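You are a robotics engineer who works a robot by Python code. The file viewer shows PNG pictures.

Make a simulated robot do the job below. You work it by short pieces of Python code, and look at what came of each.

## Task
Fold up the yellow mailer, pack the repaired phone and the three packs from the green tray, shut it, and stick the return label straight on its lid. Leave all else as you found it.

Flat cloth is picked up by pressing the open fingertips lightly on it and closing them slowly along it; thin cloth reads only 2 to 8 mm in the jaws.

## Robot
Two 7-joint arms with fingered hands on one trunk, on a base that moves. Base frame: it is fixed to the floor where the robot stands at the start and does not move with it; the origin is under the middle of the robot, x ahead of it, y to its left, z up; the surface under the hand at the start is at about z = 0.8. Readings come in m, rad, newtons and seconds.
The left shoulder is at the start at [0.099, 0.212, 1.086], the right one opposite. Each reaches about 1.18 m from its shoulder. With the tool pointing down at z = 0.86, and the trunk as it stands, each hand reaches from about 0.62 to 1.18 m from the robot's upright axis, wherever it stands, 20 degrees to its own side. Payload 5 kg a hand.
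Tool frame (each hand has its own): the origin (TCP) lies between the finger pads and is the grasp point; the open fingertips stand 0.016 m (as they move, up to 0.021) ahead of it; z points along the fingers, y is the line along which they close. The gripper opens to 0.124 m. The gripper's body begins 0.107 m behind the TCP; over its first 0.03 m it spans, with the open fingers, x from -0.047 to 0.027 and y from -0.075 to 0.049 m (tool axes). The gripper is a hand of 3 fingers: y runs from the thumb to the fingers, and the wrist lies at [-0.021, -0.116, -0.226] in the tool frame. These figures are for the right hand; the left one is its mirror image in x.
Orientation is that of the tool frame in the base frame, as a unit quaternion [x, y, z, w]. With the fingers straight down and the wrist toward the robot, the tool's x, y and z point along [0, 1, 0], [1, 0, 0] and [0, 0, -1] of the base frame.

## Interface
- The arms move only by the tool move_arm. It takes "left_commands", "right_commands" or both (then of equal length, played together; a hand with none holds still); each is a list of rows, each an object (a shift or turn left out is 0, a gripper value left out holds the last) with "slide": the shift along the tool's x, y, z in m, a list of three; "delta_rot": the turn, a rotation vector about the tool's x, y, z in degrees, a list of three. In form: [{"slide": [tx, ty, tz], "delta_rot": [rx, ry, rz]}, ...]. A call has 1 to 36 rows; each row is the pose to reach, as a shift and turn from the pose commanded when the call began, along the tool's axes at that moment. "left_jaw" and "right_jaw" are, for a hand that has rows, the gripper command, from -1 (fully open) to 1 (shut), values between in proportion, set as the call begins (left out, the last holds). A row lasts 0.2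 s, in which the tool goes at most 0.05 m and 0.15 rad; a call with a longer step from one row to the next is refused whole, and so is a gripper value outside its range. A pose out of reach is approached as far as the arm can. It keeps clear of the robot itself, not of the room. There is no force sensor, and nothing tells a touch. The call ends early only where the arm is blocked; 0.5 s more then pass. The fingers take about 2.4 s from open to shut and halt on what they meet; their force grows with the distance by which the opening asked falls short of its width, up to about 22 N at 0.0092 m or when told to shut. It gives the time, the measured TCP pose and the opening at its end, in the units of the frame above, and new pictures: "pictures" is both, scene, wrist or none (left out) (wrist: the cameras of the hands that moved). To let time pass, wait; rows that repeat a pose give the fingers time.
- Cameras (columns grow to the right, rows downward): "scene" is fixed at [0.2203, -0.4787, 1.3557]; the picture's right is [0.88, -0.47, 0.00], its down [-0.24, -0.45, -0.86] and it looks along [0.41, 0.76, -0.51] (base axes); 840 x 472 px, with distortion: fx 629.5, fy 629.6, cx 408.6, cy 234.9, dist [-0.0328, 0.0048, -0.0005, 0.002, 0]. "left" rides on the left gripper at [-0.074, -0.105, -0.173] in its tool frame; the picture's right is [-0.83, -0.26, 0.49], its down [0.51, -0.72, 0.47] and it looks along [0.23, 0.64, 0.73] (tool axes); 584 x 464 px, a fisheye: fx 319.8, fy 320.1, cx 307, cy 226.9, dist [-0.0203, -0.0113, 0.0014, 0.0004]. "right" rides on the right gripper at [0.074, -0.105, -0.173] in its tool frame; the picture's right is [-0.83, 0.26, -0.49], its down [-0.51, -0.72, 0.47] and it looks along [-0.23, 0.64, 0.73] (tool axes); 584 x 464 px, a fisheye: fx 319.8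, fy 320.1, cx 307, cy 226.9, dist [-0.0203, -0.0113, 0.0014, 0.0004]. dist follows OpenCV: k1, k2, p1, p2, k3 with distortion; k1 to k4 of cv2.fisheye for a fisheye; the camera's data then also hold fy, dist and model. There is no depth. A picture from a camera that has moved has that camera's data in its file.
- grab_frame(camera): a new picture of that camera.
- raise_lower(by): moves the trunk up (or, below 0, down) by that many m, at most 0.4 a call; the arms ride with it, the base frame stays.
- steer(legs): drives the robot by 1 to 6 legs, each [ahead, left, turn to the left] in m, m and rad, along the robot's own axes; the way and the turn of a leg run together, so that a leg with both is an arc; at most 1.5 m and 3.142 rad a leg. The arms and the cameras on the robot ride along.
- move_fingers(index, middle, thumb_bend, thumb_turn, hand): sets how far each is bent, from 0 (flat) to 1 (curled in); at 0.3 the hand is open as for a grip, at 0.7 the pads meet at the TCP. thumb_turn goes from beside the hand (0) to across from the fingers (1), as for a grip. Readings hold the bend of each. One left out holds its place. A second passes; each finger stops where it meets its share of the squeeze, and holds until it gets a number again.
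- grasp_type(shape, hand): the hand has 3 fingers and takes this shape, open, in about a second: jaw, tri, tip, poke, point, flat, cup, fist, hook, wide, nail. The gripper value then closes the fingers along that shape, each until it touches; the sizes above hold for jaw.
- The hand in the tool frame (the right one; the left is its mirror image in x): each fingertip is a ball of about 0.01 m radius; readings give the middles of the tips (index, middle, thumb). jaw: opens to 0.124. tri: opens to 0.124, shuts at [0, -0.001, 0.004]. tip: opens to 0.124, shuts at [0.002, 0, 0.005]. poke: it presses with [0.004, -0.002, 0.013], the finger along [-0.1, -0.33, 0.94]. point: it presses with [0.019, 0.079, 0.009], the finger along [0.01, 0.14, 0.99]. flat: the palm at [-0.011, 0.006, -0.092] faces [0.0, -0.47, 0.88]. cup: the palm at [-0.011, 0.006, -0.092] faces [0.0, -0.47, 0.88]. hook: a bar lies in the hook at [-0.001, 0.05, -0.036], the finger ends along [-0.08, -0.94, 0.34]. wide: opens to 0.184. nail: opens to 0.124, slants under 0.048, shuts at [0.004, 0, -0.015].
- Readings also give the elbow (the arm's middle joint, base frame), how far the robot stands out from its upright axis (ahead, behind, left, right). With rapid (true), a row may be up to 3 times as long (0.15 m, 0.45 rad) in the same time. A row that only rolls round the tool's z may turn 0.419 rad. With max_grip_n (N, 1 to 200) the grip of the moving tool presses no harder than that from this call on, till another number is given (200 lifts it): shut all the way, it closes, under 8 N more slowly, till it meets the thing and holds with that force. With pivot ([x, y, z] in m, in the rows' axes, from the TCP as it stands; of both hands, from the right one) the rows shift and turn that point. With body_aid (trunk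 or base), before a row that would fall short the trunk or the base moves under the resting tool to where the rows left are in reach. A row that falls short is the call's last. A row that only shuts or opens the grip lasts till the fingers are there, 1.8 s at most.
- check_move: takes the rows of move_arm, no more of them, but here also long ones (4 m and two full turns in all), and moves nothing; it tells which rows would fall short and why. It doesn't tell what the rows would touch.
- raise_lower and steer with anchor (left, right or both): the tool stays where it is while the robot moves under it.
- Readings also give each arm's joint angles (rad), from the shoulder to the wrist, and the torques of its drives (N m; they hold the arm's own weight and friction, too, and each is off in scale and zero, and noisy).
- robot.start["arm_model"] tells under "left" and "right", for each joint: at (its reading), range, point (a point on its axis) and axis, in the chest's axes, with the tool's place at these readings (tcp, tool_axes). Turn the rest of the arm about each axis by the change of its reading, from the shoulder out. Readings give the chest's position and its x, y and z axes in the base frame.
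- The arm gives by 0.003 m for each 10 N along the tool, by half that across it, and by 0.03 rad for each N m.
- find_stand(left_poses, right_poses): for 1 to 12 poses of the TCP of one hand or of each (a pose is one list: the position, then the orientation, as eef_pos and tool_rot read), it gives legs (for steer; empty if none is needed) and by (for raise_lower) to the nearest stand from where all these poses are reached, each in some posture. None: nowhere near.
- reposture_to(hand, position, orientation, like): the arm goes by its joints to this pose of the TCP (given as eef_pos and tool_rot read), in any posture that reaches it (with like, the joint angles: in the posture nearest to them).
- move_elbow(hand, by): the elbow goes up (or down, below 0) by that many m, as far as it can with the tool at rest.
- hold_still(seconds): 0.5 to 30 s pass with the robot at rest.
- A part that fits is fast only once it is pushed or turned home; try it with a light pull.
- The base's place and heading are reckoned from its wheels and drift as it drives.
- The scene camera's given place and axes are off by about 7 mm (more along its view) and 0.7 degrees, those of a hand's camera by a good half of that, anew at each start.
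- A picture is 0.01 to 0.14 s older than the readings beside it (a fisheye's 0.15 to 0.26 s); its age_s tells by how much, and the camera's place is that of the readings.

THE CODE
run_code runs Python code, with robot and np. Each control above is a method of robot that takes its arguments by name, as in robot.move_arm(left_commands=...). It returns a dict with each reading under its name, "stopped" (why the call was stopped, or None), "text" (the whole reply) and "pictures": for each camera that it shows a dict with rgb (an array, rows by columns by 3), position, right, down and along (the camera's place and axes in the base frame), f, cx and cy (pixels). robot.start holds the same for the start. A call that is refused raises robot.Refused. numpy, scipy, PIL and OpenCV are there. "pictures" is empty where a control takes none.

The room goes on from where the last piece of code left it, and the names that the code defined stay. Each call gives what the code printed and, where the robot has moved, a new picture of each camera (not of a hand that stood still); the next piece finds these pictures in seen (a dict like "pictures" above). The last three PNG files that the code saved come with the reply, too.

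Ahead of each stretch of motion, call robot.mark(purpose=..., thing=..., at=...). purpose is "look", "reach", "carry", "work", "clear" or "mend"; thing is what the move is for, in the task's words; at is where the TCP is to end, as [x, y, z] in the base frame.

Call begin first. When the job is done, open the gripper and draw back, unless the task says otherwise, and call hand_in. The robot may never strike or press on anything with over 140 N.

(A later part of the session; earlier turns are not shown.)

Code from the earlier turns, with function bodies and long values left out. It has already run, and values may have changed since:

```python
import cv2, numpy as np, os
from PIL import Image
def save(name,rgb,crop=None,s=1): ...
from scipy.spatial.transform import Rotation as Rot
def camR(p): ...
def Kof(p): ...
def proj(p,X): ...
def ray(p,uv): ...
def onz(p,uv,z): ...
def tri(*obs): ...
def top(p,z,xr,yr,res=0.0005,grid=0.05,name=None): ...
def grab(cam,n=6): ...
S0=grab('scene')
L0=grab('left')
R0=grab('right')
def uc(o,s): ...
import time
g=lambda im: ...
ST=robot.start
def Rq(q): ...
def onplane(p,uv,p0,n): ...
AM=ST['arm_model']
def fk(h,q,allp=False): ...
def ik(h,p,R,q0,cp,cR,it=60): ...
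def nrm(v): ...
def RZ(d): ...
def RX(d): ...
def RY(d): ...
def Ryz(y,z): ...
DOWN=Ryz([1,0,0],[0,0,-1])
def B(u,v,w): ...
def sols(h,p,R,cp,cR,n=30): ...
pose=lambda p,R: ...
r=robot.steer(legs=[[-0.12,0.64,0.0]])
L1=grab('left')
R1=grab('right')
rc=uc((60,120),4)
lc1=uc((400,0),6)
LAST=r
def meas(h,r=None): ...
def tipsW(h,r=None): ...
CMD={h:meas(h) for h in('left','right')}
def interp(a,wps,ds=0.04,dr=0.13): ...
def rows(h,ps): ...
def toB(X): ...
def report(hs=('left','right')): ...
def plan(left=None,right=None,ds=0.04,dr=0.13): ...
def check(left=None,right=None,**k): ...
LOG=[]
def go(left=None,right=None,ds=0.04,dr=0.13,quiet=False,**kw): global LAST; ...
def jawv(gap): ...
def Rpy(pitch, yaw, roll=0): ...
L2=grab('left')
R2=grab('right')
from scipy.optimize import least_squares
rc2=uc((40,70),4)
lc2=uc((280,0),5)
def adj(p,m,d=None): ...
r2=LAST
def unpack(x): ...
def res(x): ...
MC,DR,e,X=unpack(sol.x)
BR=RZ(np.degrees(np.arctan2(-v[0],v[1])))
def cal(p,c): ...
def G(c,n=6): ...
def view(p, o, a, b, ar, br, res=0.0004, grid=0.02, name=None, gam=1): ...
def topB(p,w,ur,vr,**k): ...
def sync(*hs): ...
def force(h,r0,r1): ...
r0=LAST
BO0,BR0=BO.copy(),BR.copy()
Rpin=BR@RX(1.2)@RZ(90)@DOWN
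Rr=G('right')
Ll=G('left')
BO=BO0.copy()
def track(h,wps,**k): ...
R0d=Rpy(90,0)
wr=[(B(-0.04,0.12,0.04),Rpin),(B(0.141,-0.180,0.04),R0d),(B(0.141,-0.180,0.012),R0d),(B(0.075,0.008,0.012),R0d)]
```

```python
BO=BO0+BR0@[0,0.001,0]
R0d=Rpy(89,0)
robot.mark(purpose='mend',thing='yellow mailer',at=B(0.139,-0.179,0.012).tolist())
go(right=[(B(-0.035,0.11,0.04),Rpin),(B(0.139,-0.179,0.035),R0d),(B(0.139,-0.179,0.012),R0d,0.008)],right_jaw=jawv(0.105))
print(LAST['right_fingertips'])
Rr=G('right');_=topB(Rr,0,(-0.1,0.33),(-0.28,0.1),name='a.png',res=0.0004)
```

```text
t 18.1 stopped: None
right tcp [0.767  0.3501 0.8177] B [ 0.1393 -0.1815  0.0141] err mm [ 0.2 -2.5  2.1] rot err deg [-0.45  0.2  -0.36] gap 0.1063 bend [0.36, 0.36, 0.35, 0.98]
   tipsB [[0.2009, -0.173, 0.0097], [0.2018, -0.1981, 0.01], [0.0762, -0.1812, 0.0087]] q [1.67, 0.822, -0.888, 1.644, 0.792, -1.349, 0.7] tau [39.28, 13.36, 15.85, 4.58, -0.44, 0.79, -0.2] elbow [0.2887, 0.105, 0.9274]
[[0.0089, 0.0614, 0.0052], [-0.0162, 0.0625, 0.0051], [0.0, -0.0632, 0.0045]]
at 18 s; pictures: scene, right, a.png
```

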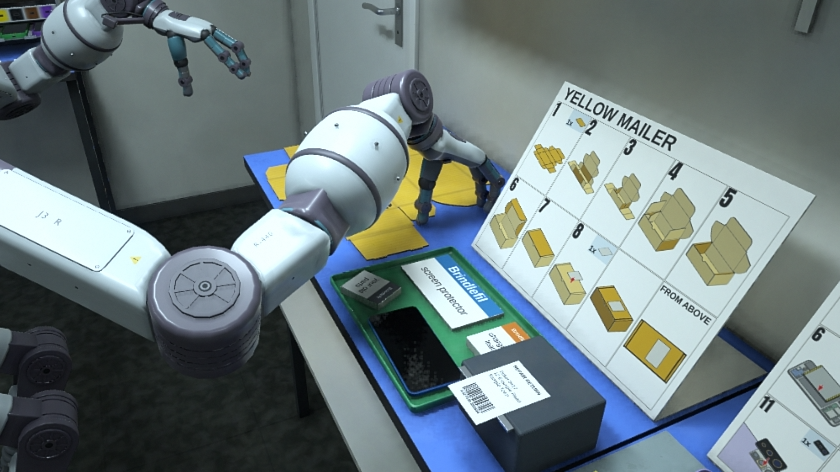

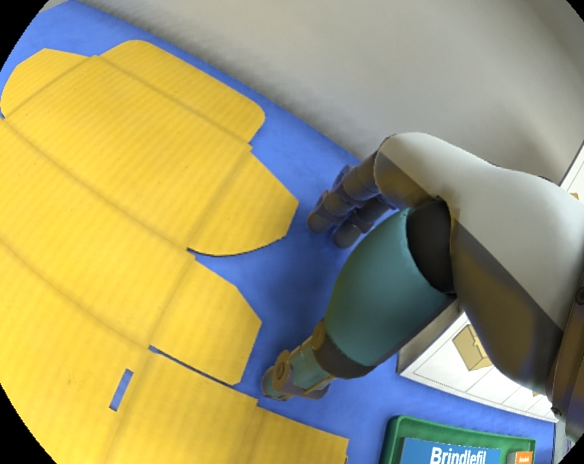

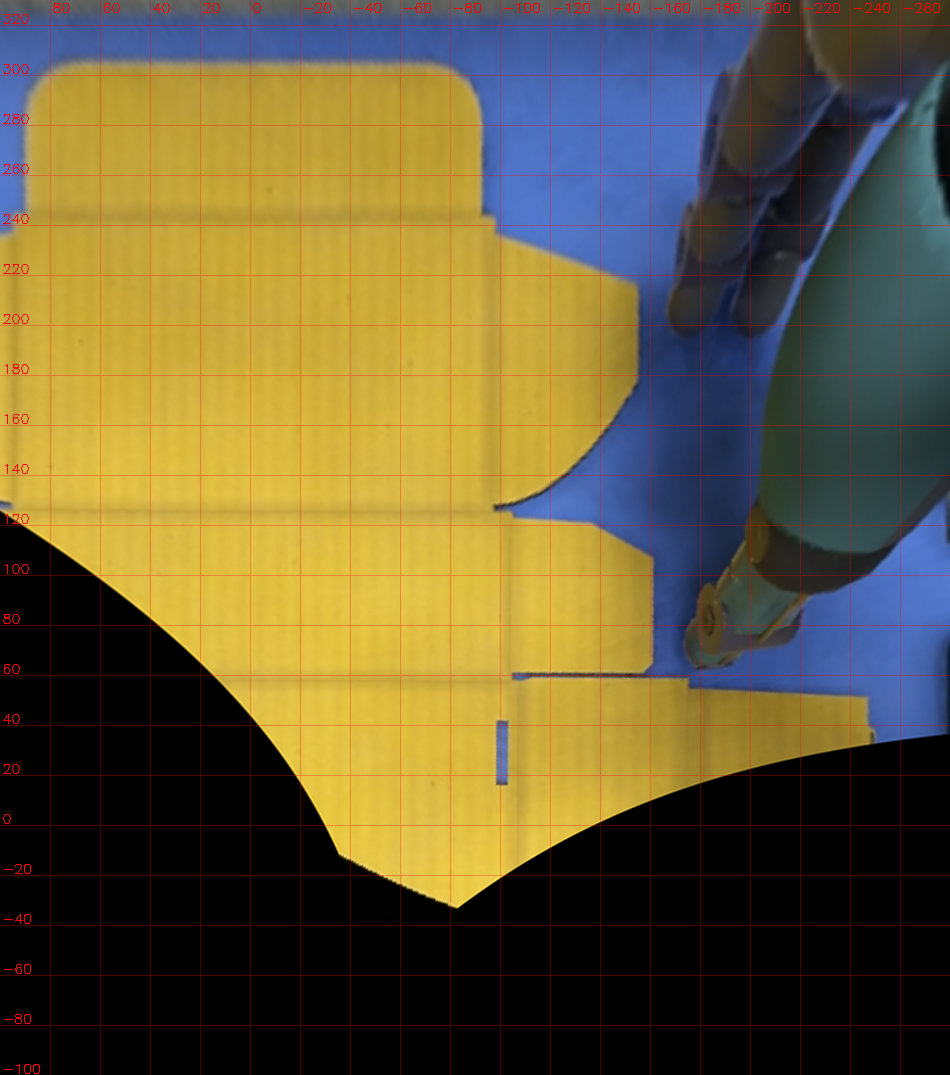

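```python
from scipy.ndimage import map_coordinates
def mm(a): return np.array(a,float)/1000
def mir(a): return np.array(a)*[1,-1]
PAN={}
def panel(n,par,h0,h1,out): PAN[n]=dict(par=par,h0=None if h0 is None else mm(h0),h1=None if h1 is None else mm(h1),out=mm(out))
panel('base',None,None,None,[(-61.5,-108.5),(61.5,-108.5),(61.5,108.5),(-61.5,108.5)])
notch=[(-130+11*np.sin(a),-11*np.cos(a)) for a in np.linspace(0,np.pi,7)]
panel('front','base',(-61.5,0),(-61.5,1),[(-61.5,-106),(-130,-106)]+notch+[(-130,106),(-61.5,106)])
panel('back','base',(61.5,0),(61.5,-1),[(61.5,-106),(130,-106),(130,106),(61.5,106)])
panel('lid','back',(130,0),(130,-1),[(130,-97.5),(250,-97.5),(250,97.5),(130,97.5)])
cor=[(294+18*np.sin(a),74+18*np.cos(a)) for a in np.linspace(0,np.pi/2,5)]
panel('tuck','lid',(250,0),(250,-1),[(250,92)]+cor+[(u,-v) for u,v in cor[::-1]]+[(250,-92)])
ear=np.array([(64.5,105),(64.5,160),(68,163.3),(112,163.3),(126,139),(128,105)])
wing=np.array([(132,96),(133,105),(140,119),(150,131.5),(160,141),(170,148.5),(182,156.5),(221,156.5),(243,96)])
for s,n in((1,'L'),(-1,'R')):
    m=np.array([1,s])
    panel('earF'+n,'front',(0,105*s),(s,105*s),ear*m*[-1,1]);panel('earB'+n,'back',(0,105*s),(s,105*s),ear*m)
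    panel('wing'+n,'lid',(0,96*s),(s,96*s),wing*m)
    panel('out'+n,'base',(0,108.5*s),(s,108.5*s),np.array([(-62.5,108.5),(-62.5,177.5),(62.5,177.5),(62.5,108.5)])*m)
    panel('strip'+n,'out'+n,(0,177.5*s),(s,177.5*s),np.array([(-58.8,177.5),(-58.5,184),(58.5,184),(58.8,177.5)])*m)
    panel('in'+n,'strip'+n,(0,184*s),(s,184*s),np.array([(-58.5,184),(-55.7,249.8),(-43,249.8),(-42,252.5),(-22,252.5),(-21,249.8),(21,249.8),(22,252.5),(42,252.5),(43,249.8),(55.7,249.8),(58.5,184)])*m)
TH=0.003
def frames(A):
    F={}
    for n,P_ in PAN.items():
        if P_['par'] is None: F[n]=(np.eye(3),np.zeros(3));continue
        R,t=F[P_['par']];h=np.r_[P_['h0'],-TH/2];a=nrm(np.r_[P_['h1']-P_['h0'],0])
        Ri=Rot.from_rotvec(a*np.radians(A.get(n,0))).as_matrix();F[n]=(R@Ri,R@(h-Ri@h)+t)
    return F
def ppt(A,n,u,v,w=0): R,t=frames(A)[n];return R@np.array([u,v,w],float)+t
def yellowness(rgb):
    f=rgb.astype(float); return (f[...,0]*0.5+f[...,1]*0.5-f[...,2])
def isin(pt,poly): return cv2.pointPolygonTest((poly*1000).astype(np.float32),(float(pt[0]*1000),float(pt[1]*1000)),False)>=0
EP=[]
for n,P_ in PAN.items():
    o=P_['out']
    for a,b in zip(o,np.roll(o,-1,0)):
        L=np.linalg.norm(b-a)
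        if L<0.012: continue
        t=(b-a)/L;nn=np.array([t[1],-t[0]])
        if isin((a+b)/2+nn*0.001,o): nn=-nn
        for s in np.arange(0.004,L-0.003,0.005):
            q=a+t*s
            if not any(isin(q+nn*d,Q['out']) for Q in PAN.values() for d in(0.002,0.004,0.007)): EP.append((n,q,nn))
print(len(EP))
def edges(p,X,N,rad=4):
    # X points, N outward normals (world): search the yellow border
    a=proj(p,X);b=proj(p,X+N*0.001);
    T=np.cross([0,0,1],N);tt=proj(p,X+T*0.001)-a;tt/=np.linalg.norm(tt,axis=1)[:,None]
    n=np.c_[tt[:,1],-tt[:,0]];n*=np.sign(((b-a)*n).sum(1))[:,None]
    f=p['rgb'].astype(float);Y=f[...,0];Yn=yellowness(p['rgb']);s=np.arange(-rad-2,rad+2.01,0.25);out=[]
    H,W=Y.shape
    for i in range(len(X)):
        if not(8<a[i,0]<W-8 and 8<a[i,1]<H-8): continue
        q=a[i]+s[:,None]*n[i];pr=map_coordinates(Y,q.T[::-1],order=1);yn=map_coordinates(Yn,q.T[::-1],order=1)
        if yn[0]<70 or yn[-1]>-25: continue
        g=-np.gradient(pr);k=np.argmax(g)
        if k<6 or k>len(s)-7: continue
        w=np.clip(g[k-5:k+6],0,None);out.append((i,a[i]+n[i]*(s[k-5:k+6]@w/w.sum()),n[i]))
    return out
R5=grab('right');L4=grab('left')
CAL=[(L0,'left',0),(R0,'right',0),(R1,'right',1),(L1,'left',1),(R2,'right',1),(L2,'left',1),(R5,'right',2),(S0,'scene',0)]
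EQ=np.array([np.r_[q,0] for n,q,nn in EP]);EN=np.array([np.r_[nn,0] for n,q,nn in EP])
def unp(x): return dict(left=x[0:6],right=x[6:12],scene=x[12:18]),x[18:21],x[21:25],x[25:28],x[28:30],x[30:].reshape(-1,6)
def model(x,j):
    M,d,b,mv,scl,e=unp(x);p,c,s=CAL[j]
    cam=adj(p,M[c]+e[j],d if s==0 else None);b=b+(np.r_[mv[:2],0,mv[2]] if s==2 else 0)
    Rz=RZ(np.degrees(b[3]));return cam,b[:3]+(EQ*np.r_[1+scl,1])@Rz.T,EN@Rz.T
x=np.r_[MC['left'],MC['right'],MC['scene'],DR,BO0,np.radians(-3.37),-0.002,0.001,0,0,0,np.zeros(6*len(CAL))]
for it in range(3):
    E=[edges(*model(x,j),rad=5 if it==0 else 3) for j in range(len(CAL))]
    E=[(np.array([e[0] for e in Ej]),np.array([e[1] for e in Ej]),np.array([e[2] for e in Ej])) for Ej in E]
    def res2(x,sep=False):
        M,d,b,mv,scl,e=unp(x);o=[]
        for j,(i,uv,n) in enumerate(E):
            cam,X,_=model(x,j);o.append(((proj(cam,X[i])-uv)*n).sum(1)/0.7)
        if sep: return o
        cam=adj(R2,M['right']+e[4]);o.append((proj(cam,tipsW('right',r2)[:2])-[rc2(1095,675),rc2(1198,735)]).ravel()/1.)
        o+=[M['left']/np.r_[[.003]*3,[.005]*3],M['right']/np.r_[[.003]*3,[.005]*3],M['scene']/np.r_[[.006]*3,[.009]*3],d/.01,mv/[.001,.001,.003],scl/0.01,(e/np.r_[[.0003]*3,[.0007]*3]).ravel()]
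        return np.concatenate(o)
    x=least_squares(res2,x,loss='soft_l1',x_scale=0.01).x
print([(len(o),round(float(np.std(o)*.7),2)) for o in res2(x,True)])
for a in unp(x): print(a)
```

```text
312
[(209, 0.33), (93, 0.28), (206, 0.3), (126, 0.24), (157, 0.33), (199, 0.26), (134, 0.49), (273, 0.19)]
{'left': array([-0.0028,  0.0029,  0.0012, -0.0054,  0.0121,  0.009 ]), 'right': array([ 0.001 ,  0.0017,  0.0023,  0.0002,  0.0005, -0.0008]), 'scene': array([-0.0025, -0.001 , -0.0056, -0.0039,  0.0057, -0.0058])}
[ 0.0021 -0.0037 -0.0025]
[ 0.6393  0.5393  0.8021 -0.0598]
[-0.0021  0.0009 -0.0035]
[0.0027 0.0021]
[[-0.0002 -0.     -0.     -0.0001 -0.0014  0.0002]
 [ 0.0001  0.0002  0.0001 -0.0002  0.0004 -0.0004]
 [-0.0003 -0.0001 -0.0001  0.0005 -0.0017 -0.0005]
 [ 0.0002  0.     -0.0001  0.0001  0.0012  0.0001]
 [-0.0001  0.0002  0.0005 -0.0035 -0.      0.0062]
 [ 0.     -0.      0.0001 -0.0001  0.0001 -0.0002]
 [ 0.0011 -0.0004 -0.0005  0.0007  0.0003  0.    ]
 [-0.     -0.     -0.     -0.      0.     -0.    ]]
at 18 s; pictures: none, as the robot has not moved
```

```python
def mount(p,h,r):
    P_,R=meas(h,r);return R.T@(p['position']-P_),R.T@camR(p).T
m0=mount(R0,'right',ST)
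for p,r_ in((R1,r),(R2,r2),(R5,LAST)):
    m=mount(p,'right',r_);print(m[0],Rot.from_matrix(m0[1].T@m[1]).as_rotvec())
print(m0, LAST['right_tool_rot'])
for p in [robot.grab_frame(camera='right')['pictures']['right'] for _ in range(2)]: print(p['position'],p['along'])
for r_ in [ST,r,r2]+LOG[1:]:
    P_,Rt=fk('right',r_['right_joint angles']);cR=np.array(r_['chest axes']).T
    print(r_['chest position'],cR[:,0],(np.array(r_['chest position'])+cR@P_-meas('right',r_)[0])*1000,Rot.from_matrix(cR@Rt@meas('right',r_)[1].T).as_rotvec())
o=res2(x,True)[6];i=E[6][0]
print([(EP[k][0],(EP[k][1]*1000).round().tolist(),round(v,1)) for k,v in zip(i,o)][::4])
```

```text
[ 0.0718 -0.1026 -0.1748] [0.0018 0.0016 0.0008]
[ 0.0749 -0.1046 -0.1745] [ 0.0005  0.0001 -0.0014]
[ 0.0736 -0.1064 -0.1741] [ 0.0022  0.0004 -0.0009]
(array([ 0.0739, -0.1041, -0.1747]), array([[-0.831 , -0.5056, -0.2317],
       [ 0.2615, -0.7228,  0.6397],
       [-0.4909,  0.471 ,  0.7329]])) [0.73, 0.684, 0.002, 0.008]
[0.6632 0.432  0.9897] [ 0.6351 -0.2786 -0.7205]
[0.6632 0.432  0.9897] [ 0.6351 -0.2786 -0.7205]
[0.0829, 0.0005, 1.0984] [ 0.8074  0.     -0.59  ] [-0.5712  1.3828  0.5274] [-0.0008 -0.0001  0.0011]
[-0.0413, 0.6468, 1.0986] [ 0.8073  0.0024 -0.5901] [ 0.9687 -0.7302  0.9563] [ 0.0003 -0.0014  0.0015]
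[-0.0418, 0.6465, 1.0986] [ 0.8076  0.0026 -0.5898] [-1.4401 -0.5009  0.672 ] [ 0.0009 -0.      0.0009]
[-0.0426, 0.6481, 1.0993] [ 0.8078  0.0026 -0.5894] [-0.263  -0.0963  0.1661] [ 0.0037 -0.0005 -0.0031]
[-0.0429, 0.6481, 1.0998] [ 0.8082  0.0026 -0.5889] [-0.6786  0.0839  0.6607] [ 0.0028 -0.0001 -0.0017]
[-0.0415, 0.6486, 1.0968] [ 0.8069  0.0026 -0.5907] [-0.5103  0.6769 -1.03  ] [-0.0004 -0.0015  0.0005]
[('lid', [244.0, -98.0], np.float64(-1.1)), ('tuck', [264.0, 92.0], np.float64(-0.7)), ('tuck', [284.0, 92.0], np.float64(-0.7)), ('tuck', [312.0, 60.0], np.float64(0.2)), ('tuck', [312.0, 40.0], np.float64(0.4)), ('tuck', [312.0, 20.0], np.float64(0.5)), ('tuck', [312.0, -0.0], np.float64(0.4)), ('tuck', [312.0, -20.0], np.float64(0.3)), ('tuck', [312.0, -40.0], np.float64(0.3)), ('tuck', [312.0, -60.0], np.float64(0.4)), ('tuck', [285.0, -92.0], np.float64(-1.1)), ('tuck', [265.0, -92.0], np.float64(-1.2)), ('wingL', [173.0, 151.0], np.float64(0.3)), ('wingL', [196.0, 156.0], np.float64(0.0)), ('wingL', [216.0, 156.0], np.float64(0.2)), ('wingL', [227.0, 139.0], np.float64(-0.7)), ('wingL', [234.0, 120.0], np.float64(-0.4)), ('wingL', [241.0, 101.0], np.float64(-0.2)), ('earBR', [87.0, -163.0], np.float64(0.3)), ('earBR', [107.0, -163.0], np.float64(0.7)), ('earBR', [121.0, -147.0], np.float64(1.5)), ('earBR', [127.0, -125.0], np.float64(0.8)), ('wingR', [135.0, -109.0], np.float64(-0.4)), ('wingR', [153.0, -134.0], np.float64(-0.4)), ('wingR', [173.0, -151.0], np.float64(0.9)), ('wingR', [196.0, -156.0], np.float64(0.1)), ('wingR', [216.0, -156.0], np.float64(0.2)), ('wingR', [227.0, -139.0], np.float64(-1.1)), ('wingR', [234.0, -120.0], np.float64(-1.3)), ('wingR', [241.0, -101.0], np.float64(-0.6)), ('inR', [47.0, -250.0], np.float64(-0.7)), ('inR', [56.0, -236.0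], np.float64(-0.3)), ('inR', [57.0, -216.0], np.float64(-0.4)), ('inR', [58.0, -196.0], np.float64(-0.5))]
at 18 s; pictures: none, as the robot has not moved
```

```python
MC,DR,b,mv,scl,e=unp(x)
BO=np.array([b[0]+mv[0],b[1]+mv[1],0.8025]);BR=RZ(np.degrees(b[3]+mv[2]*0.5));BO0,BR0=BO.copy(),BR.copy()
R0d=Rpy(89.5,0)
print(toB(CMD['right'][0]))
robot.mark(purpose='work',thing='yellow mailer',at=B(0.072,0.010,0.012).tolist())
r0=LAST
go(right=[(B(0.132,-0.169,0.012),R0d,0.006),(B(0.132-0.012,-0.169+0.036,0.012),R0d,0.01)])
print(force('right',r0,LAST))
Rr=G('right');_=topB(Rr,0,(-0.1,0.33),(-0.28,0.1),name='a.png',res=0.0004)
```

```text
[ 0.1409 -0.1793  0.0131]
t 19.9 stopped: None
right tcp [0.7489 0.3988 0.8183] B [ 0.1201 -0.1343  0.0158] err mm [ 0.1 -1.3  3.8] rot err deg [-0.3   0.18 -0.13] gap 0.104 bend [0.36, 0.36, 0.37, 0.99]
   tipsB [[0.1816, -0.1255, 0.0109], [0.1826, -0.1506, 0.0112], [0.0564, -0.1355, 0.0122]] q [1.672, 0.784, -0.913, 1.709, 0.761, -1.408, 0.782] tau [38.81, 11.22, 14.68, 4.25, -0.18, 0.41, -0.2] elbow [0.2972, 0.1205, 0.9251]
[-0.7  1.1 -1.2]
at 20 s; pictures: scene, right, a.png
```

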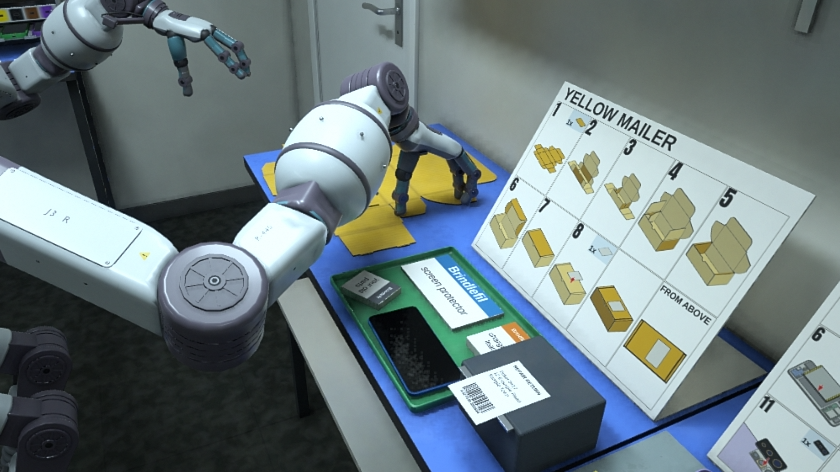

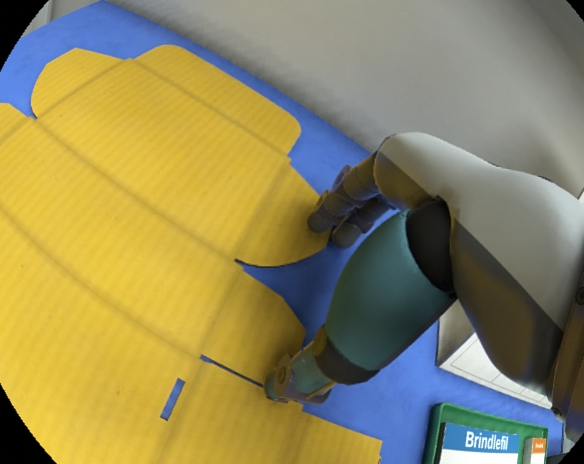

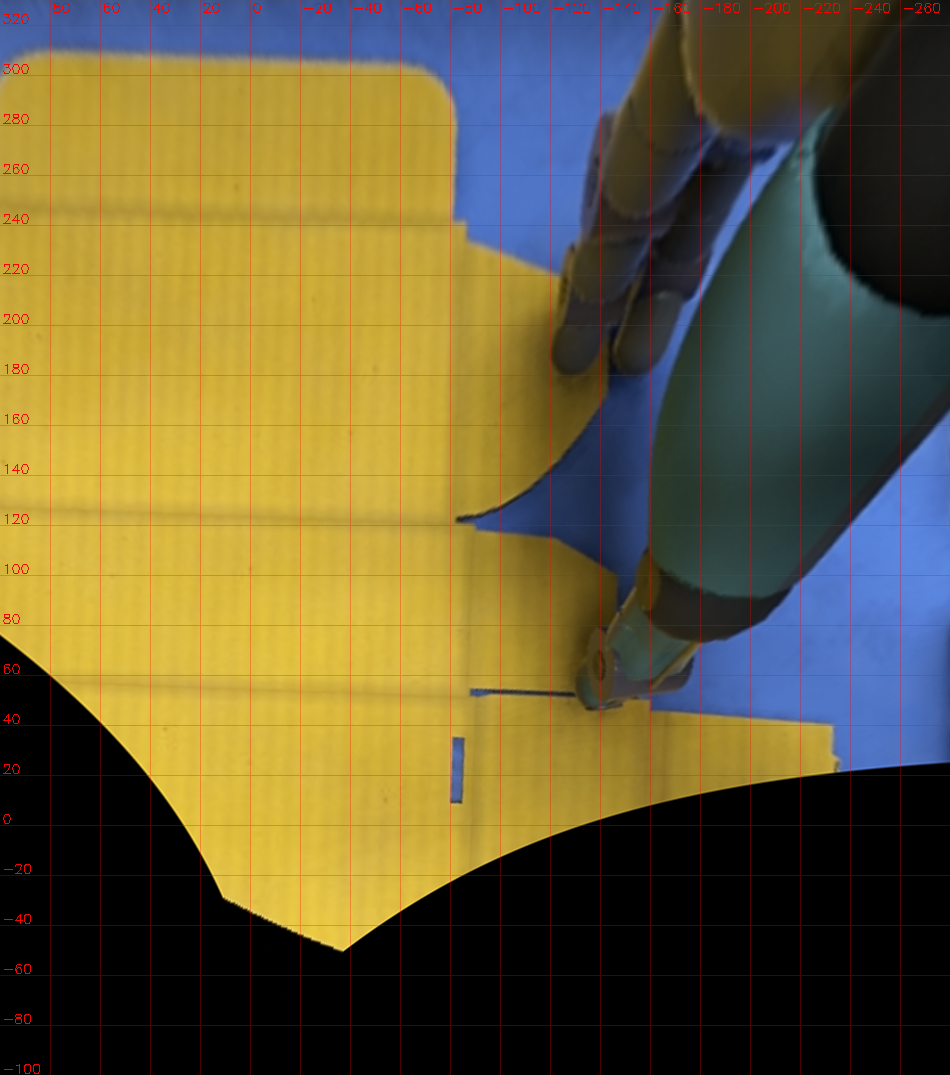

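```python
ANG={}
def W(Q): return BO+np.array(Q,float)@BR.T
def overlay(p,A=None,crop=None,s=2,name=None,extra=(),only=None,gam=1):
    A=ANG if A is None else A
    crop=crop or (0,0,p['rgb'].shape[1],p['rgb'].shape[0])
    im=cv2.resize(p['rgb'][crop[1]:crop[3],crop[0]:crop[2]],None,fx=s,fy=s,interpolation=cv2.INTER_CUBIC)
    if gam!=1: im=(255*(im/255.)**gam).astype(np.uint8)
    F=frames(A);tr=lambda X:((proj(p,X)-crop[:2]+.5)*s-.5)
    for n,P_ in PAN.items():
        if only is not None and n not in only: continue
        o=P_['out'];d=np.concatenate([np.linspace(a,b,8) for a,b in zip(o,np.roll(o,-1,0))])
        X=W(np.c_[d,np.zeros(len(d))]@F[n][0].T+F[n][1])
        cv2.polylines(im,[(tr(X)*16).astype(np.int32)],True,(255,0,0),1,cv2.LINE_AA,4)
    for X in extra: cv2.circle(im,tuple(tr(X)[0].round().astype(int).tolist()),3,(0,255,0),-1)
    if name: Image.fromarray(im).save(name)
    return im
def fitflat(cams,rad=(12,6,3),only=None):
    global BO,BR
    sel=np.array([only is None or e[0] in only for e in EP]);Q=EQ[sel];N=EN[sel]
    x=np.r_[BO[:2],np.arctan2(BR[1,0],BR[0,0])]
    mk=lambda x:(np.r_[x[:2],BO[2]]+Q@RZ(np.degrees(x[2])).T,N@RZ(np.degrees(x[2])).T)
    for r_ in rad:
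        E=[edges(p,*mk(x),rad=r_) for p in cams]
        f=lambda x:np.concatenate([((proj(p,mk(x)[0][[e[0] for e in Ej]])-[e[1] for e in Ej])*[e[2] for e in Ej]).sum(1) for p,Ej in zip(cams,E) if Ej])
        x=least_squares(f,x,loss='soft_l1',x_scale=0.01).x
    BO=np.r_[x[:2],BO[2]];BR=RZ(np.degrees(x[2]));print('fit',BO,np.degrees(x[2]),[len(e) for e in E],f(x).std())
Ll=G('left');Ss=G('scene')
BO=B(-0.007,0.015,0);BR=BR@RZ(-1.5)
fitflat([Rr,Ll,Ss])
overlay(Ll,crop=(280,0,560,290),s=4,name='a.png')
TFL=np.array([0.5069,0.8006,0.8005]);TBL=np.array([0.985,0.7695,0.8005])
for n,uv in(('R2',rc2(789,39)),): print(onz(cal(R2,'right'),uv,0.8002),onz(cal(R1,'right'),rc(33,790),0.8002),onz(cal(L2,'left'),lc2(738,1387),0.8002),onz(cal(R1,'right'),rc(671,31),0.8002),onz(cal(L1,'left'),lc1(48,372),0.8002))
print(toB(TFL),toB(TBL))
```

```text
fit [0.6328 0.5612 0.8025] -5.617457724780807 [117, 214, 95] 0.5085372707633261
[[0.5053 0.8011 0.8002]] [[0.5081 0.7988 0.8002]] [[0.506  0.8031 0.8002]] [[0.9869 0.7689 0.8002]] [[0.9843 0.7729 0.8002]]
[-0.1488  0.226  -0.002 ] [ 0.3301  0.2418 -0.002 ]
at 20 s; pictures: a.png
```

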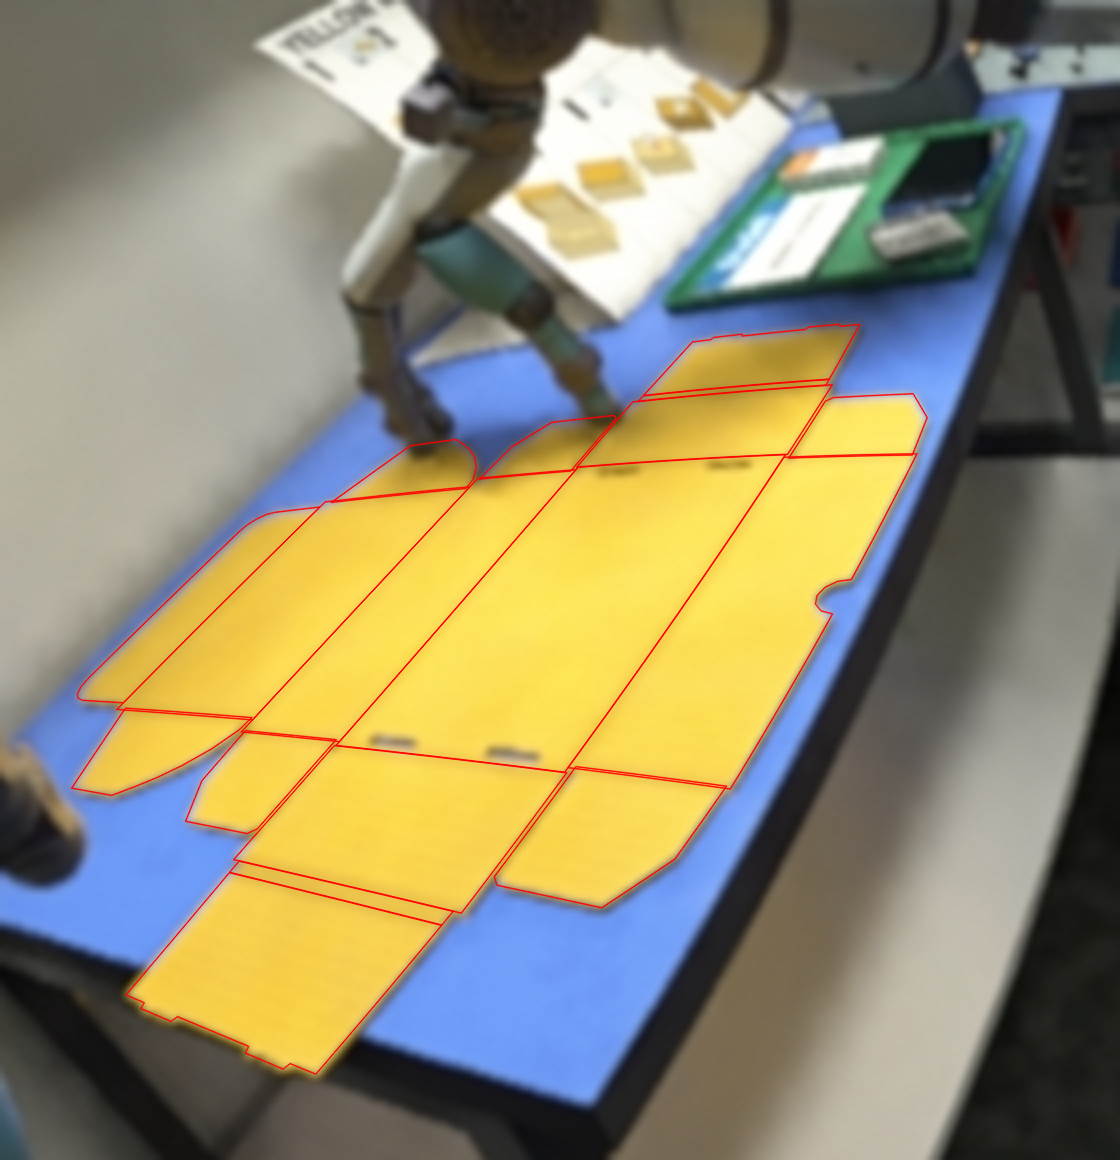

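```python
TO=np.array([0.5065,0.801,0.800]);TR=RZ(-3.6)
def T(u,v,w): return TO+TR@np.array([u,v,w],float)
def toT(X): return (np.array(X)-TO)@TR
BOf=T(0.087,-0.075,0.0025)
def tipT(h,which,gap):
    s=1 if h=='right' else -1
    return dict(i=np.array([0.0085*s,gap/2+0.0095,0.005]),m=np.array([-0.016*s,gap/2+0.0095,0.005]),f=np.array([-0.004*s,gap/2+0.0095,0.005]),t=np.array([0,-gap/2-0.010,0.004]))[which]
def at(tip,X,R,*a): return (np.array(X)-R@tip,R)+a
def tilt(d): return np.array([0,-np.cos(np.radians(d)),-np.sin(np.radians(d))])
Rup=BR@Ryz([0,0,-1],tilt(10))
tf=tipT('left','f',0.045)
Rmid=BR@Ryz([1,0,0],tilt(35))
wl=[(B(-0.06,0.36,0.09),Rmid),at(tf,B(0.02,0.30,-0.018),Rup)]
Rpin=TR@RX(0.7)@RZ(90)@DOWN
wr=[(CMD['right'][0]+[0,0,0.035],CMD['right'][1]),(BOf+TR@[0.015,-0.04,0.055],Rpin)]
track('left',wl+[at(tf,B(0.02,0.245,-0.018),Rup),at(tf,B(-0.034,0.40,-0.0),Rup)]);track('right',wr);check(left=wl,right=wr)
```

```text
left q [ 1.01  0.84 -0.06  1.86  1.58 -1.17  0.57] err 0.0000 margin 0.66 elbow [0.126 1.216 0.804] wrist [0.512 1.133 1.004]
left q [ 1.42  0.67 -0.47  1.41  1.61 -1.72  1.93] err 0.0000 margin 0.29 elbow [0.27  1.145 0.84 ] wrist [0.684 1.06  0.97 ]
left q [ 1.42  0.62 -0.49  1.48  1.58 -1.68  2.02] err 0.0000 margin 0.33 elbow [0.277 1.127 0.828] wrist [0.679 1.005 0.97 ]
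left q [ 1.35  0.83 -0.38  1.44  1.7  -1.78  1.85] err 0.0000 margin 0.22 elbow [0.219 1.203 0.858] wrist [0.641 1.165 0.988]
right q [ 1.71  0.78 -0.9   1.72  0.79 -1.45  0.77] err 0.0000 margin 0.56 elbow [0.303 0.12  0.937] wrist [0.63  0.386 1.074]
right q [ 1.76  0.52 -0.97  1.73  1.52 -1.38 -0.45] err 0.0000 margin 0.63 elbow [0.373 0.225 0.922] wrist [0.615 0.56  1.082]
22 rows: every row is in reach
left fingertips at the last pose, as now bent (base frame): [[0.696, 0.864, 0.747], [0.671, 0.865, 0.746], [0.684, 0.842, 0.889]]
right fingertips at the last pose, as now bent (base frame): [[0.598, 0.742, 0.853], [0.623, 0.74, 0.853], [0.599, 0.616, 0.854]]
at 20 s; pictures: scene
```

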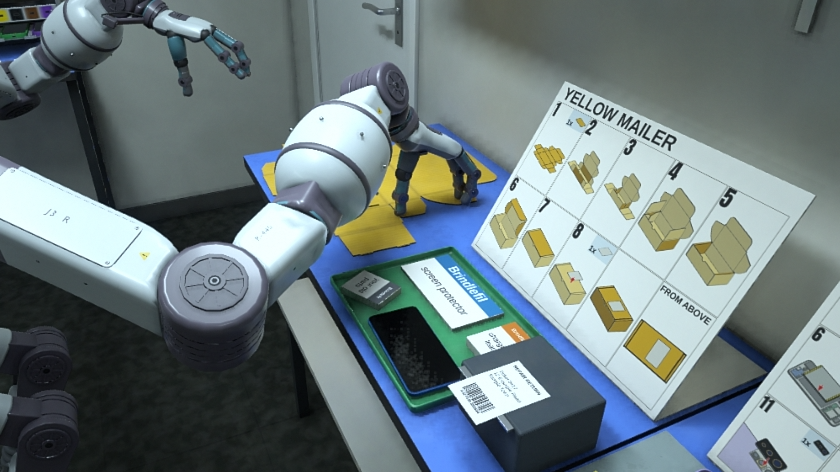

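```python
robot.mark(purpose='reach',thing='yellow mailer, left flap',at=at(tf,B(0.02,0.245,-0.018),Rup)[0].tolist())
go(left=wl,right=wr,left_jaw=jawv(0.045),right_jaw=jawv(0.07))
Ll=G('left');Rr=G('right');fitflat([Ll,Rr],rad=(6,3))
overlay(Ll,name='a.png');print(toB(tipsW('left')),toT(tipsW('left')))
```

```text
t 24.9 stopped: None
left tcp [0.6859 0.8566 0.8183] B [0.0239 0.2992 0.0158] err mm [-0.1 -0.1  1.4] rot err deg [ 0.14 -0.28 -0.59] gap 0.0432 bend [0.56, 0.55, 0.57, 1.0]
   tipsB [[0.0325, 0.2996, -0.0157], [0.0094, 0.3002, -0.0167], [0.0233, 0.2885, 0.0478]] q [1.428, 0.668, -0.471, 1.408, 1.607, -1.721, 1.925] tau [24.55, 11.33, 24.59, 6.44, 1.02, 0.3, -0.17] elbow [0.2717, 1.1429, 0.8369]
right tcp [0.6028 0.6812 0.8632] B [-0.0416  0.1165  0.0607] err mm [1.7 1.4 5.7] rot err deg [-0.71 -0.18 -0.53] gap 0.07 bend [0.48, 0.47, 0.47, 1.0]
   tipsB [[-0.0517, 0.1603, 0.0558], [-0.0264, 0.1618, 0.0565], [-0.0409, 0.0704, 0.0566]] q [1.763, 0.511, -0.965, 1.73, 1.504, -1.395, -0.435] tau [40.84, 5.78, 15.4, 3.92, 0.91, 0.82, -0.16] elbow [0.3744, 0.2323, 0.9214]
fit [0.633  0.5582 0.8025] -5.57342535290503 [226, 108] 0.7871224433345284
[[ 0.0323  0.3025 -0.0157]
 [ 0.0093  0.3031 -0.0167]
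 [ 0.0231  0.2914  0.0478]] [[ 0.1842  0.0668 -0.0132]
 [ 0.1612  0.0683 -0.0142]
 [ 0.1746  0.0561  0.0503]]
at 25 s; pictures: scene, right, left, a.png
```

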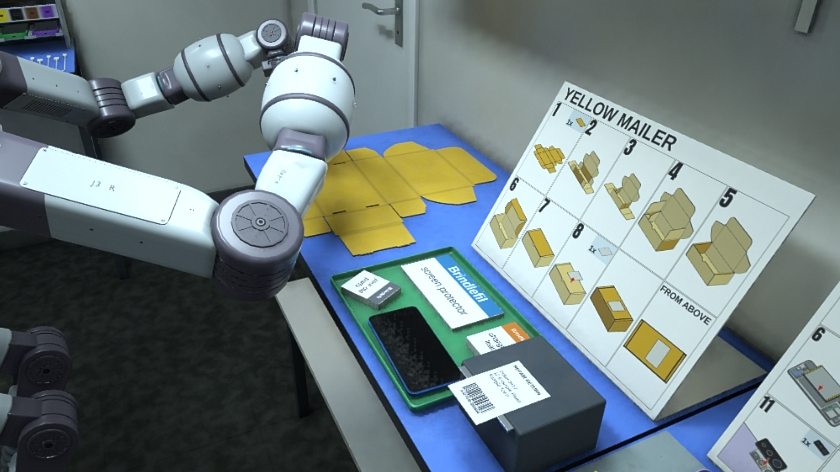

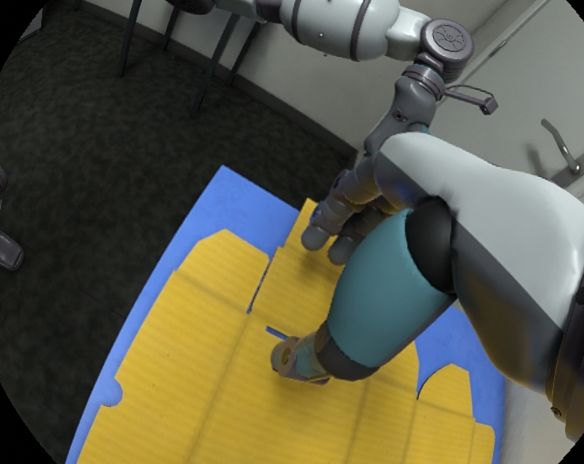

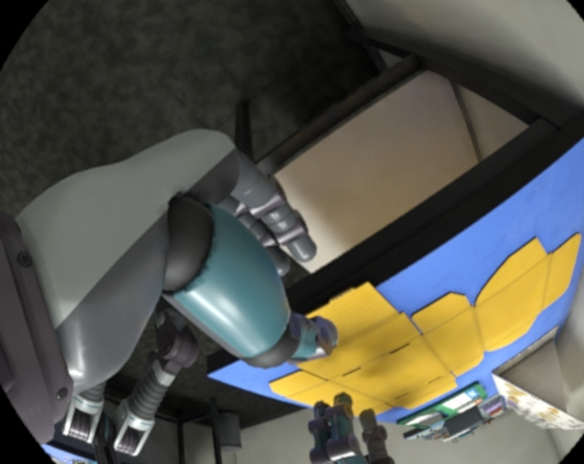

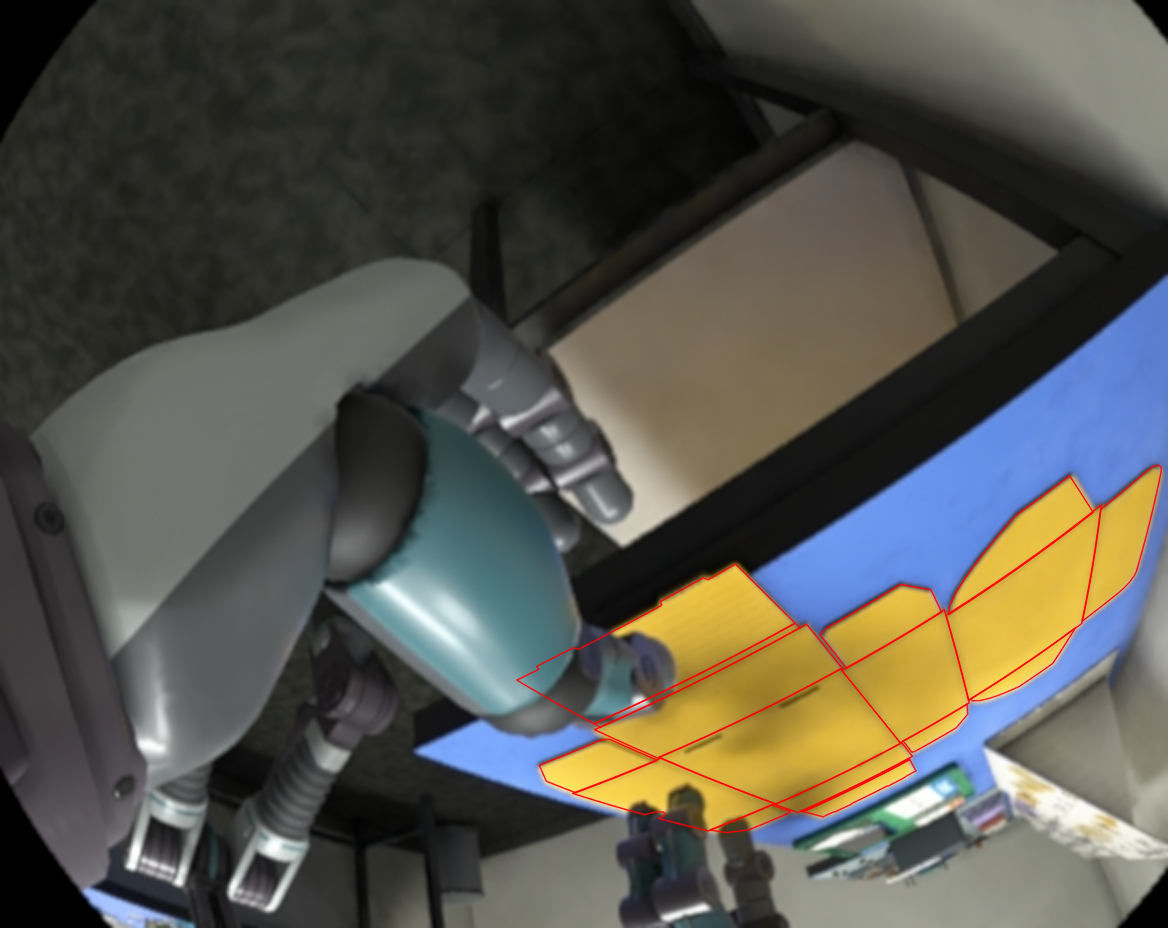

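```python
import re,ast
def cmdtips(h,slide=(0,0,0)):
    t=robot.check_move(**{h+'_commands':[{'slide':list(map(float,slide))}]})
    m=re.search(h+r' fingertips at the last pose[^:]*: (\[\[.*?\]\])',t['text'])
    return np.array(ast.literal_eval(m.group(1))) if m else t['text']
for h in('left','right'):
    print(h,cmdtips(h),'\ntracked',CMD[h][0]+np.array(LAST[h+'_fingertips'])@CMD[h][1].T,'\nmeasured',tipsW(h))
print(LAST['chest position'],LAST['chest axes'],LAST['trunk travel left (down, up)'],LAST['robot x, y, heading'])
print(robot.check_move(right_commands=[{'slide':[0,0,-0.3]}]).keys(),cmdtips('right',(0,0,-1.5)))
```

```text
left [[0.694 0.856 0.787]
 [0.671 0.859 0.786]
 [0.685 0.847 0.85 ]] 
tracked [[0.6945 0.8563 0.7854]
 [0.6716 0.8589 0.7844]
 [0.6847 0.8462 0.8489]] 
measured [[0.6945 0.8561 0.7868]
 [0.6716 0.859  0.7858]
 [0.6843 0.846  0.8503]]
right [[0.597 0.724 0.853]
 [0.622 0.723 0.853]
 [0.599 0.634 0.853]] 
tracked [[0.595  0.7244 0.8531]
 [0.6203 0.7237 0.8537]
 [0.5977 0.6339 0.8528]] 
measured [[0.5971 0.7257 0.8583]
 [0.6224 0.7248 0.859 ]
 [0.599  0.6353 0.8591]]
[-0.041, 0.6472, 1.0985] [[0.8077, 0.0026, -0.5896], [-0.0032, 1.0, 0.0001], [0.5896, 0.0019, 0.8077]] [-0.275, 0.288] [-0.1244, 0.6457, 0.001]
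dict_keys(['stopped', 'text', 'every row is in reach', 'right fingertips at the last pose, as now bent (base frame)', 'pictures']) [[0.597 0.715 2.353]
 [0.622 0.715 2.353]
 [0.599 0.625 2.353]]
at 25 s; pictures: scene
```

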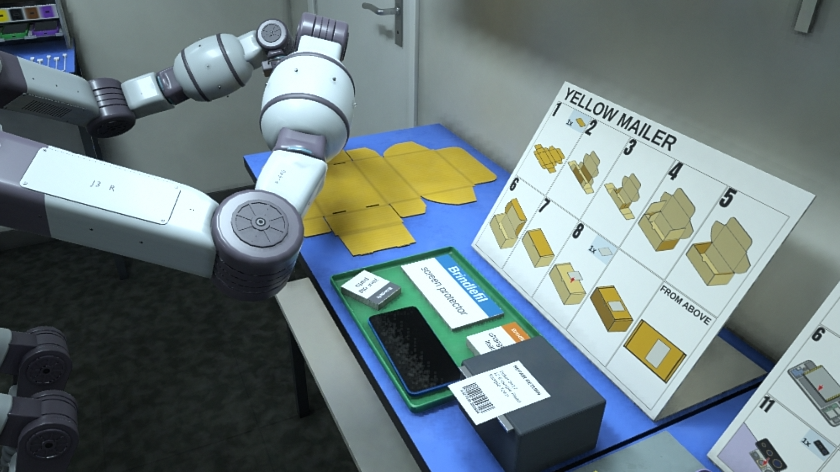

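```python
def qtips(h,slide=(0,0,0)):
    t=robot.check_move(**{h+'_commands':[{'slide':list(map(float,slide))}]})
    k=[k for k in t if k.startswith(h+' fingertips')]
    if k: return np.array(t[k[0]],float)
    return np.array(ast.literal_eval(re.search(h+r' fingertips at the last pose[^:]*: (\[\[.*?\]\])',t['text']).group(1)))
def resync(*hs):
    for h in hs:
        ft=np.array(LAST[h+'_fingertips']);A=[];Bq=[]
        for s in[(1.3,0,0),(-1.3,0,0),(0,1.3,0),(0,-1.3,0),(0,0,1.3),(0,0,-1.3)]:
            A.append(ft+s);Bq.append(qtips(h,s))
        A=np.concatenate(A);Bq=np.concatenate(Bq)
        R=Rot.align_vectors(Bq-Bq.mean(0),A-A.mean(0))[0].as_matrix();p=Bq.mean(0)-R@A.mean(0)
        print(h,'resync mm',((p-CMD[h][0])*1000).round(1),'deg',np.degrees(Rot.from_matrix(R@CMD[h][1].T).as_rotvec()).round(2));CMD[h]=(p,R)
t0=time.time();resync('left','right');print(time.time()-t0)
report()
for h,p in(('right',Rr),('left',Ll)): print(h,mount(robot.grab_frame(camera=h)['pictures'][h],h,LAST)[0])
BOk,BRk=np.array([0.6328,0.5600,0.8025]),RZ(-5.6)
for p in(Rr,Ll):
    X=BOk+EQ@BRk.T;N=EN@BRk.T;Ej=edges(p,X,N,5)
    f=lambda m:np.r_[((proj(adj(p,m),X[[e[0] for e in Ej]])-[e[1] for e in Ej])*[e[2] for e in Ej]).sum(1),m[3:]/0.002,m[:3]/0.01]
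    m=least_squares(f,np.zeros(6),loss='soft_l1',x_scale=0.01).x;print((adj(p,m)['position']-p['position'])*1000,m[3:],f(m).std())
```

```text
left resync mm [-0.4  0.   1.1] deg [-0.12 -0.11 -0.31]
right resync mm [ 1.6 -0.1 -0.3] deg [-0.36  0.05 -0.31]
15.170123100280762
t 24.9 stopped: None
left tcp [0.6859 0.8566 0.8183] B [0.0237 0.3021 0.0158] err mm [ 0.3 -0.2  0.3] rot err deg [ 0.26 -0.17 -0.28] gap 0.0432 bend [0.56, 0.55, 0.57, 1.0]
   tipsB [[0.0323, 0.3025, -0.0157], [0.0093, 0.3031, -0.0167], [0.0231, 0.2914, 0.0478]] q [1.428, 0.668, -0.471, 1.408, 1.607, -1.721, 1.925] tau [24.55, 11.33, 24.59, 6.44, 1.02, 0.3, -0.17] elbow [0.2717, 1.1429, 0.8369]
right tcp [0.6028 0.6812 0.8632] B [-0.042   0.1195  0.0607] err mm [0.2 1.5 6. ] rot err deg [-0.35 -0.23 -0.22] gap 0.07 bend [0.48, 0.47, 0.47, 1.0]
   tipsB [[-0.052, 0.1632, 0.0558], [-0.0267, 0.1648, 0.0565], [-0.0413, 0.0734, 0.0566]] q [1.763, 0.511, -0.965, 1.73, 1.504, -1.395, -0.435] tau [40.84, 5.78, 15.4, 3.92, 0.91, 0.82, -0.16] elbow [0.3744, 0.2323, 0.9214]
right [ 0.0745 -0.1071 -0.1724]
left [-0.0748 -0.1043 -0.1726]
[ 0.2231  1.8834 -0.7271] [-0.0003  0.0001  0.0031] 0.31928747641115307
[-1.5275 -1.687  -1.7344] [ 0.0031  0.0009 -0.0007] 0.34249967345866145
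at 25 s; pictures: scene
```

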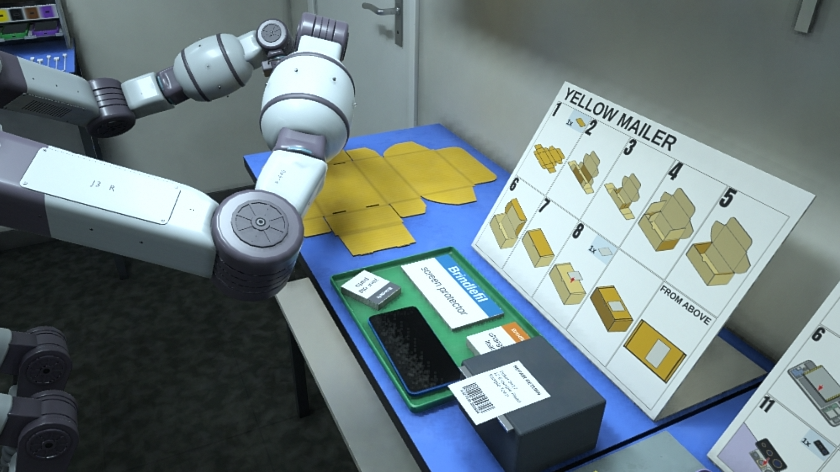

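```python
BO=np.array([0.6329,0.5595,0.8025]);BR=RZ(-5.6)
print(toT(B(0.02,0.2498,0)))
ut=toT(B(0.02,0.2498,0))[0]
p1=at(tf,T(ut,0.0145,-0.0155),Rup,0.02)
go(left=[p1],quiet=True)
robot.mark(purpose='work',thing='yellow mailer, left flap',at=(p1[0]+TR@[0,-0.006,0.008]).tolist())
go(left=[(p1[0]+TR@[0,0,0.002],Rup,0.001),(p1[0]+TR@[0,-0.0065,0.008],Rup,0.004)],left_jaw=1,max_grip_n=12)
Ll=G('left');save('a.png',Ll['rgb'],(200,180,460,400),5);print(toT(tipsW('left')))
```

```text
[0.17   0.0159 0.0025]
t 27.5 stopped: None
left tcp [0.6823 0.803  0.8222] B [0.0254 0.2472 0.0197] err mm [ 1.7  5.7 -2.7] rot err deg [0.73 0.09 0.42] gap 0.0064 bend [0.61, 0.67, 0.68, 1.0]
   tipsB [[0.0332, 0.2442, -0.001], [0.0104, 0.2444, 0.0047], [0.0253, 0.2407, 0.0331]] q [1.424, 0.625, -0.492, 1.484, 1.569, -1.688, 2.035] tau [28.2, 1.46, 21.38, 10.47, 3.21, 2.43, -0.56] elbow [0.2782, 1.1238, 0.8296]
[[0.183  0.0098 0.0015]
 [0.1602 0.0108 0.0072]
 [0.175  0.0066 0.0356]]
at 28 s; pictures: scene, left, a.png
```

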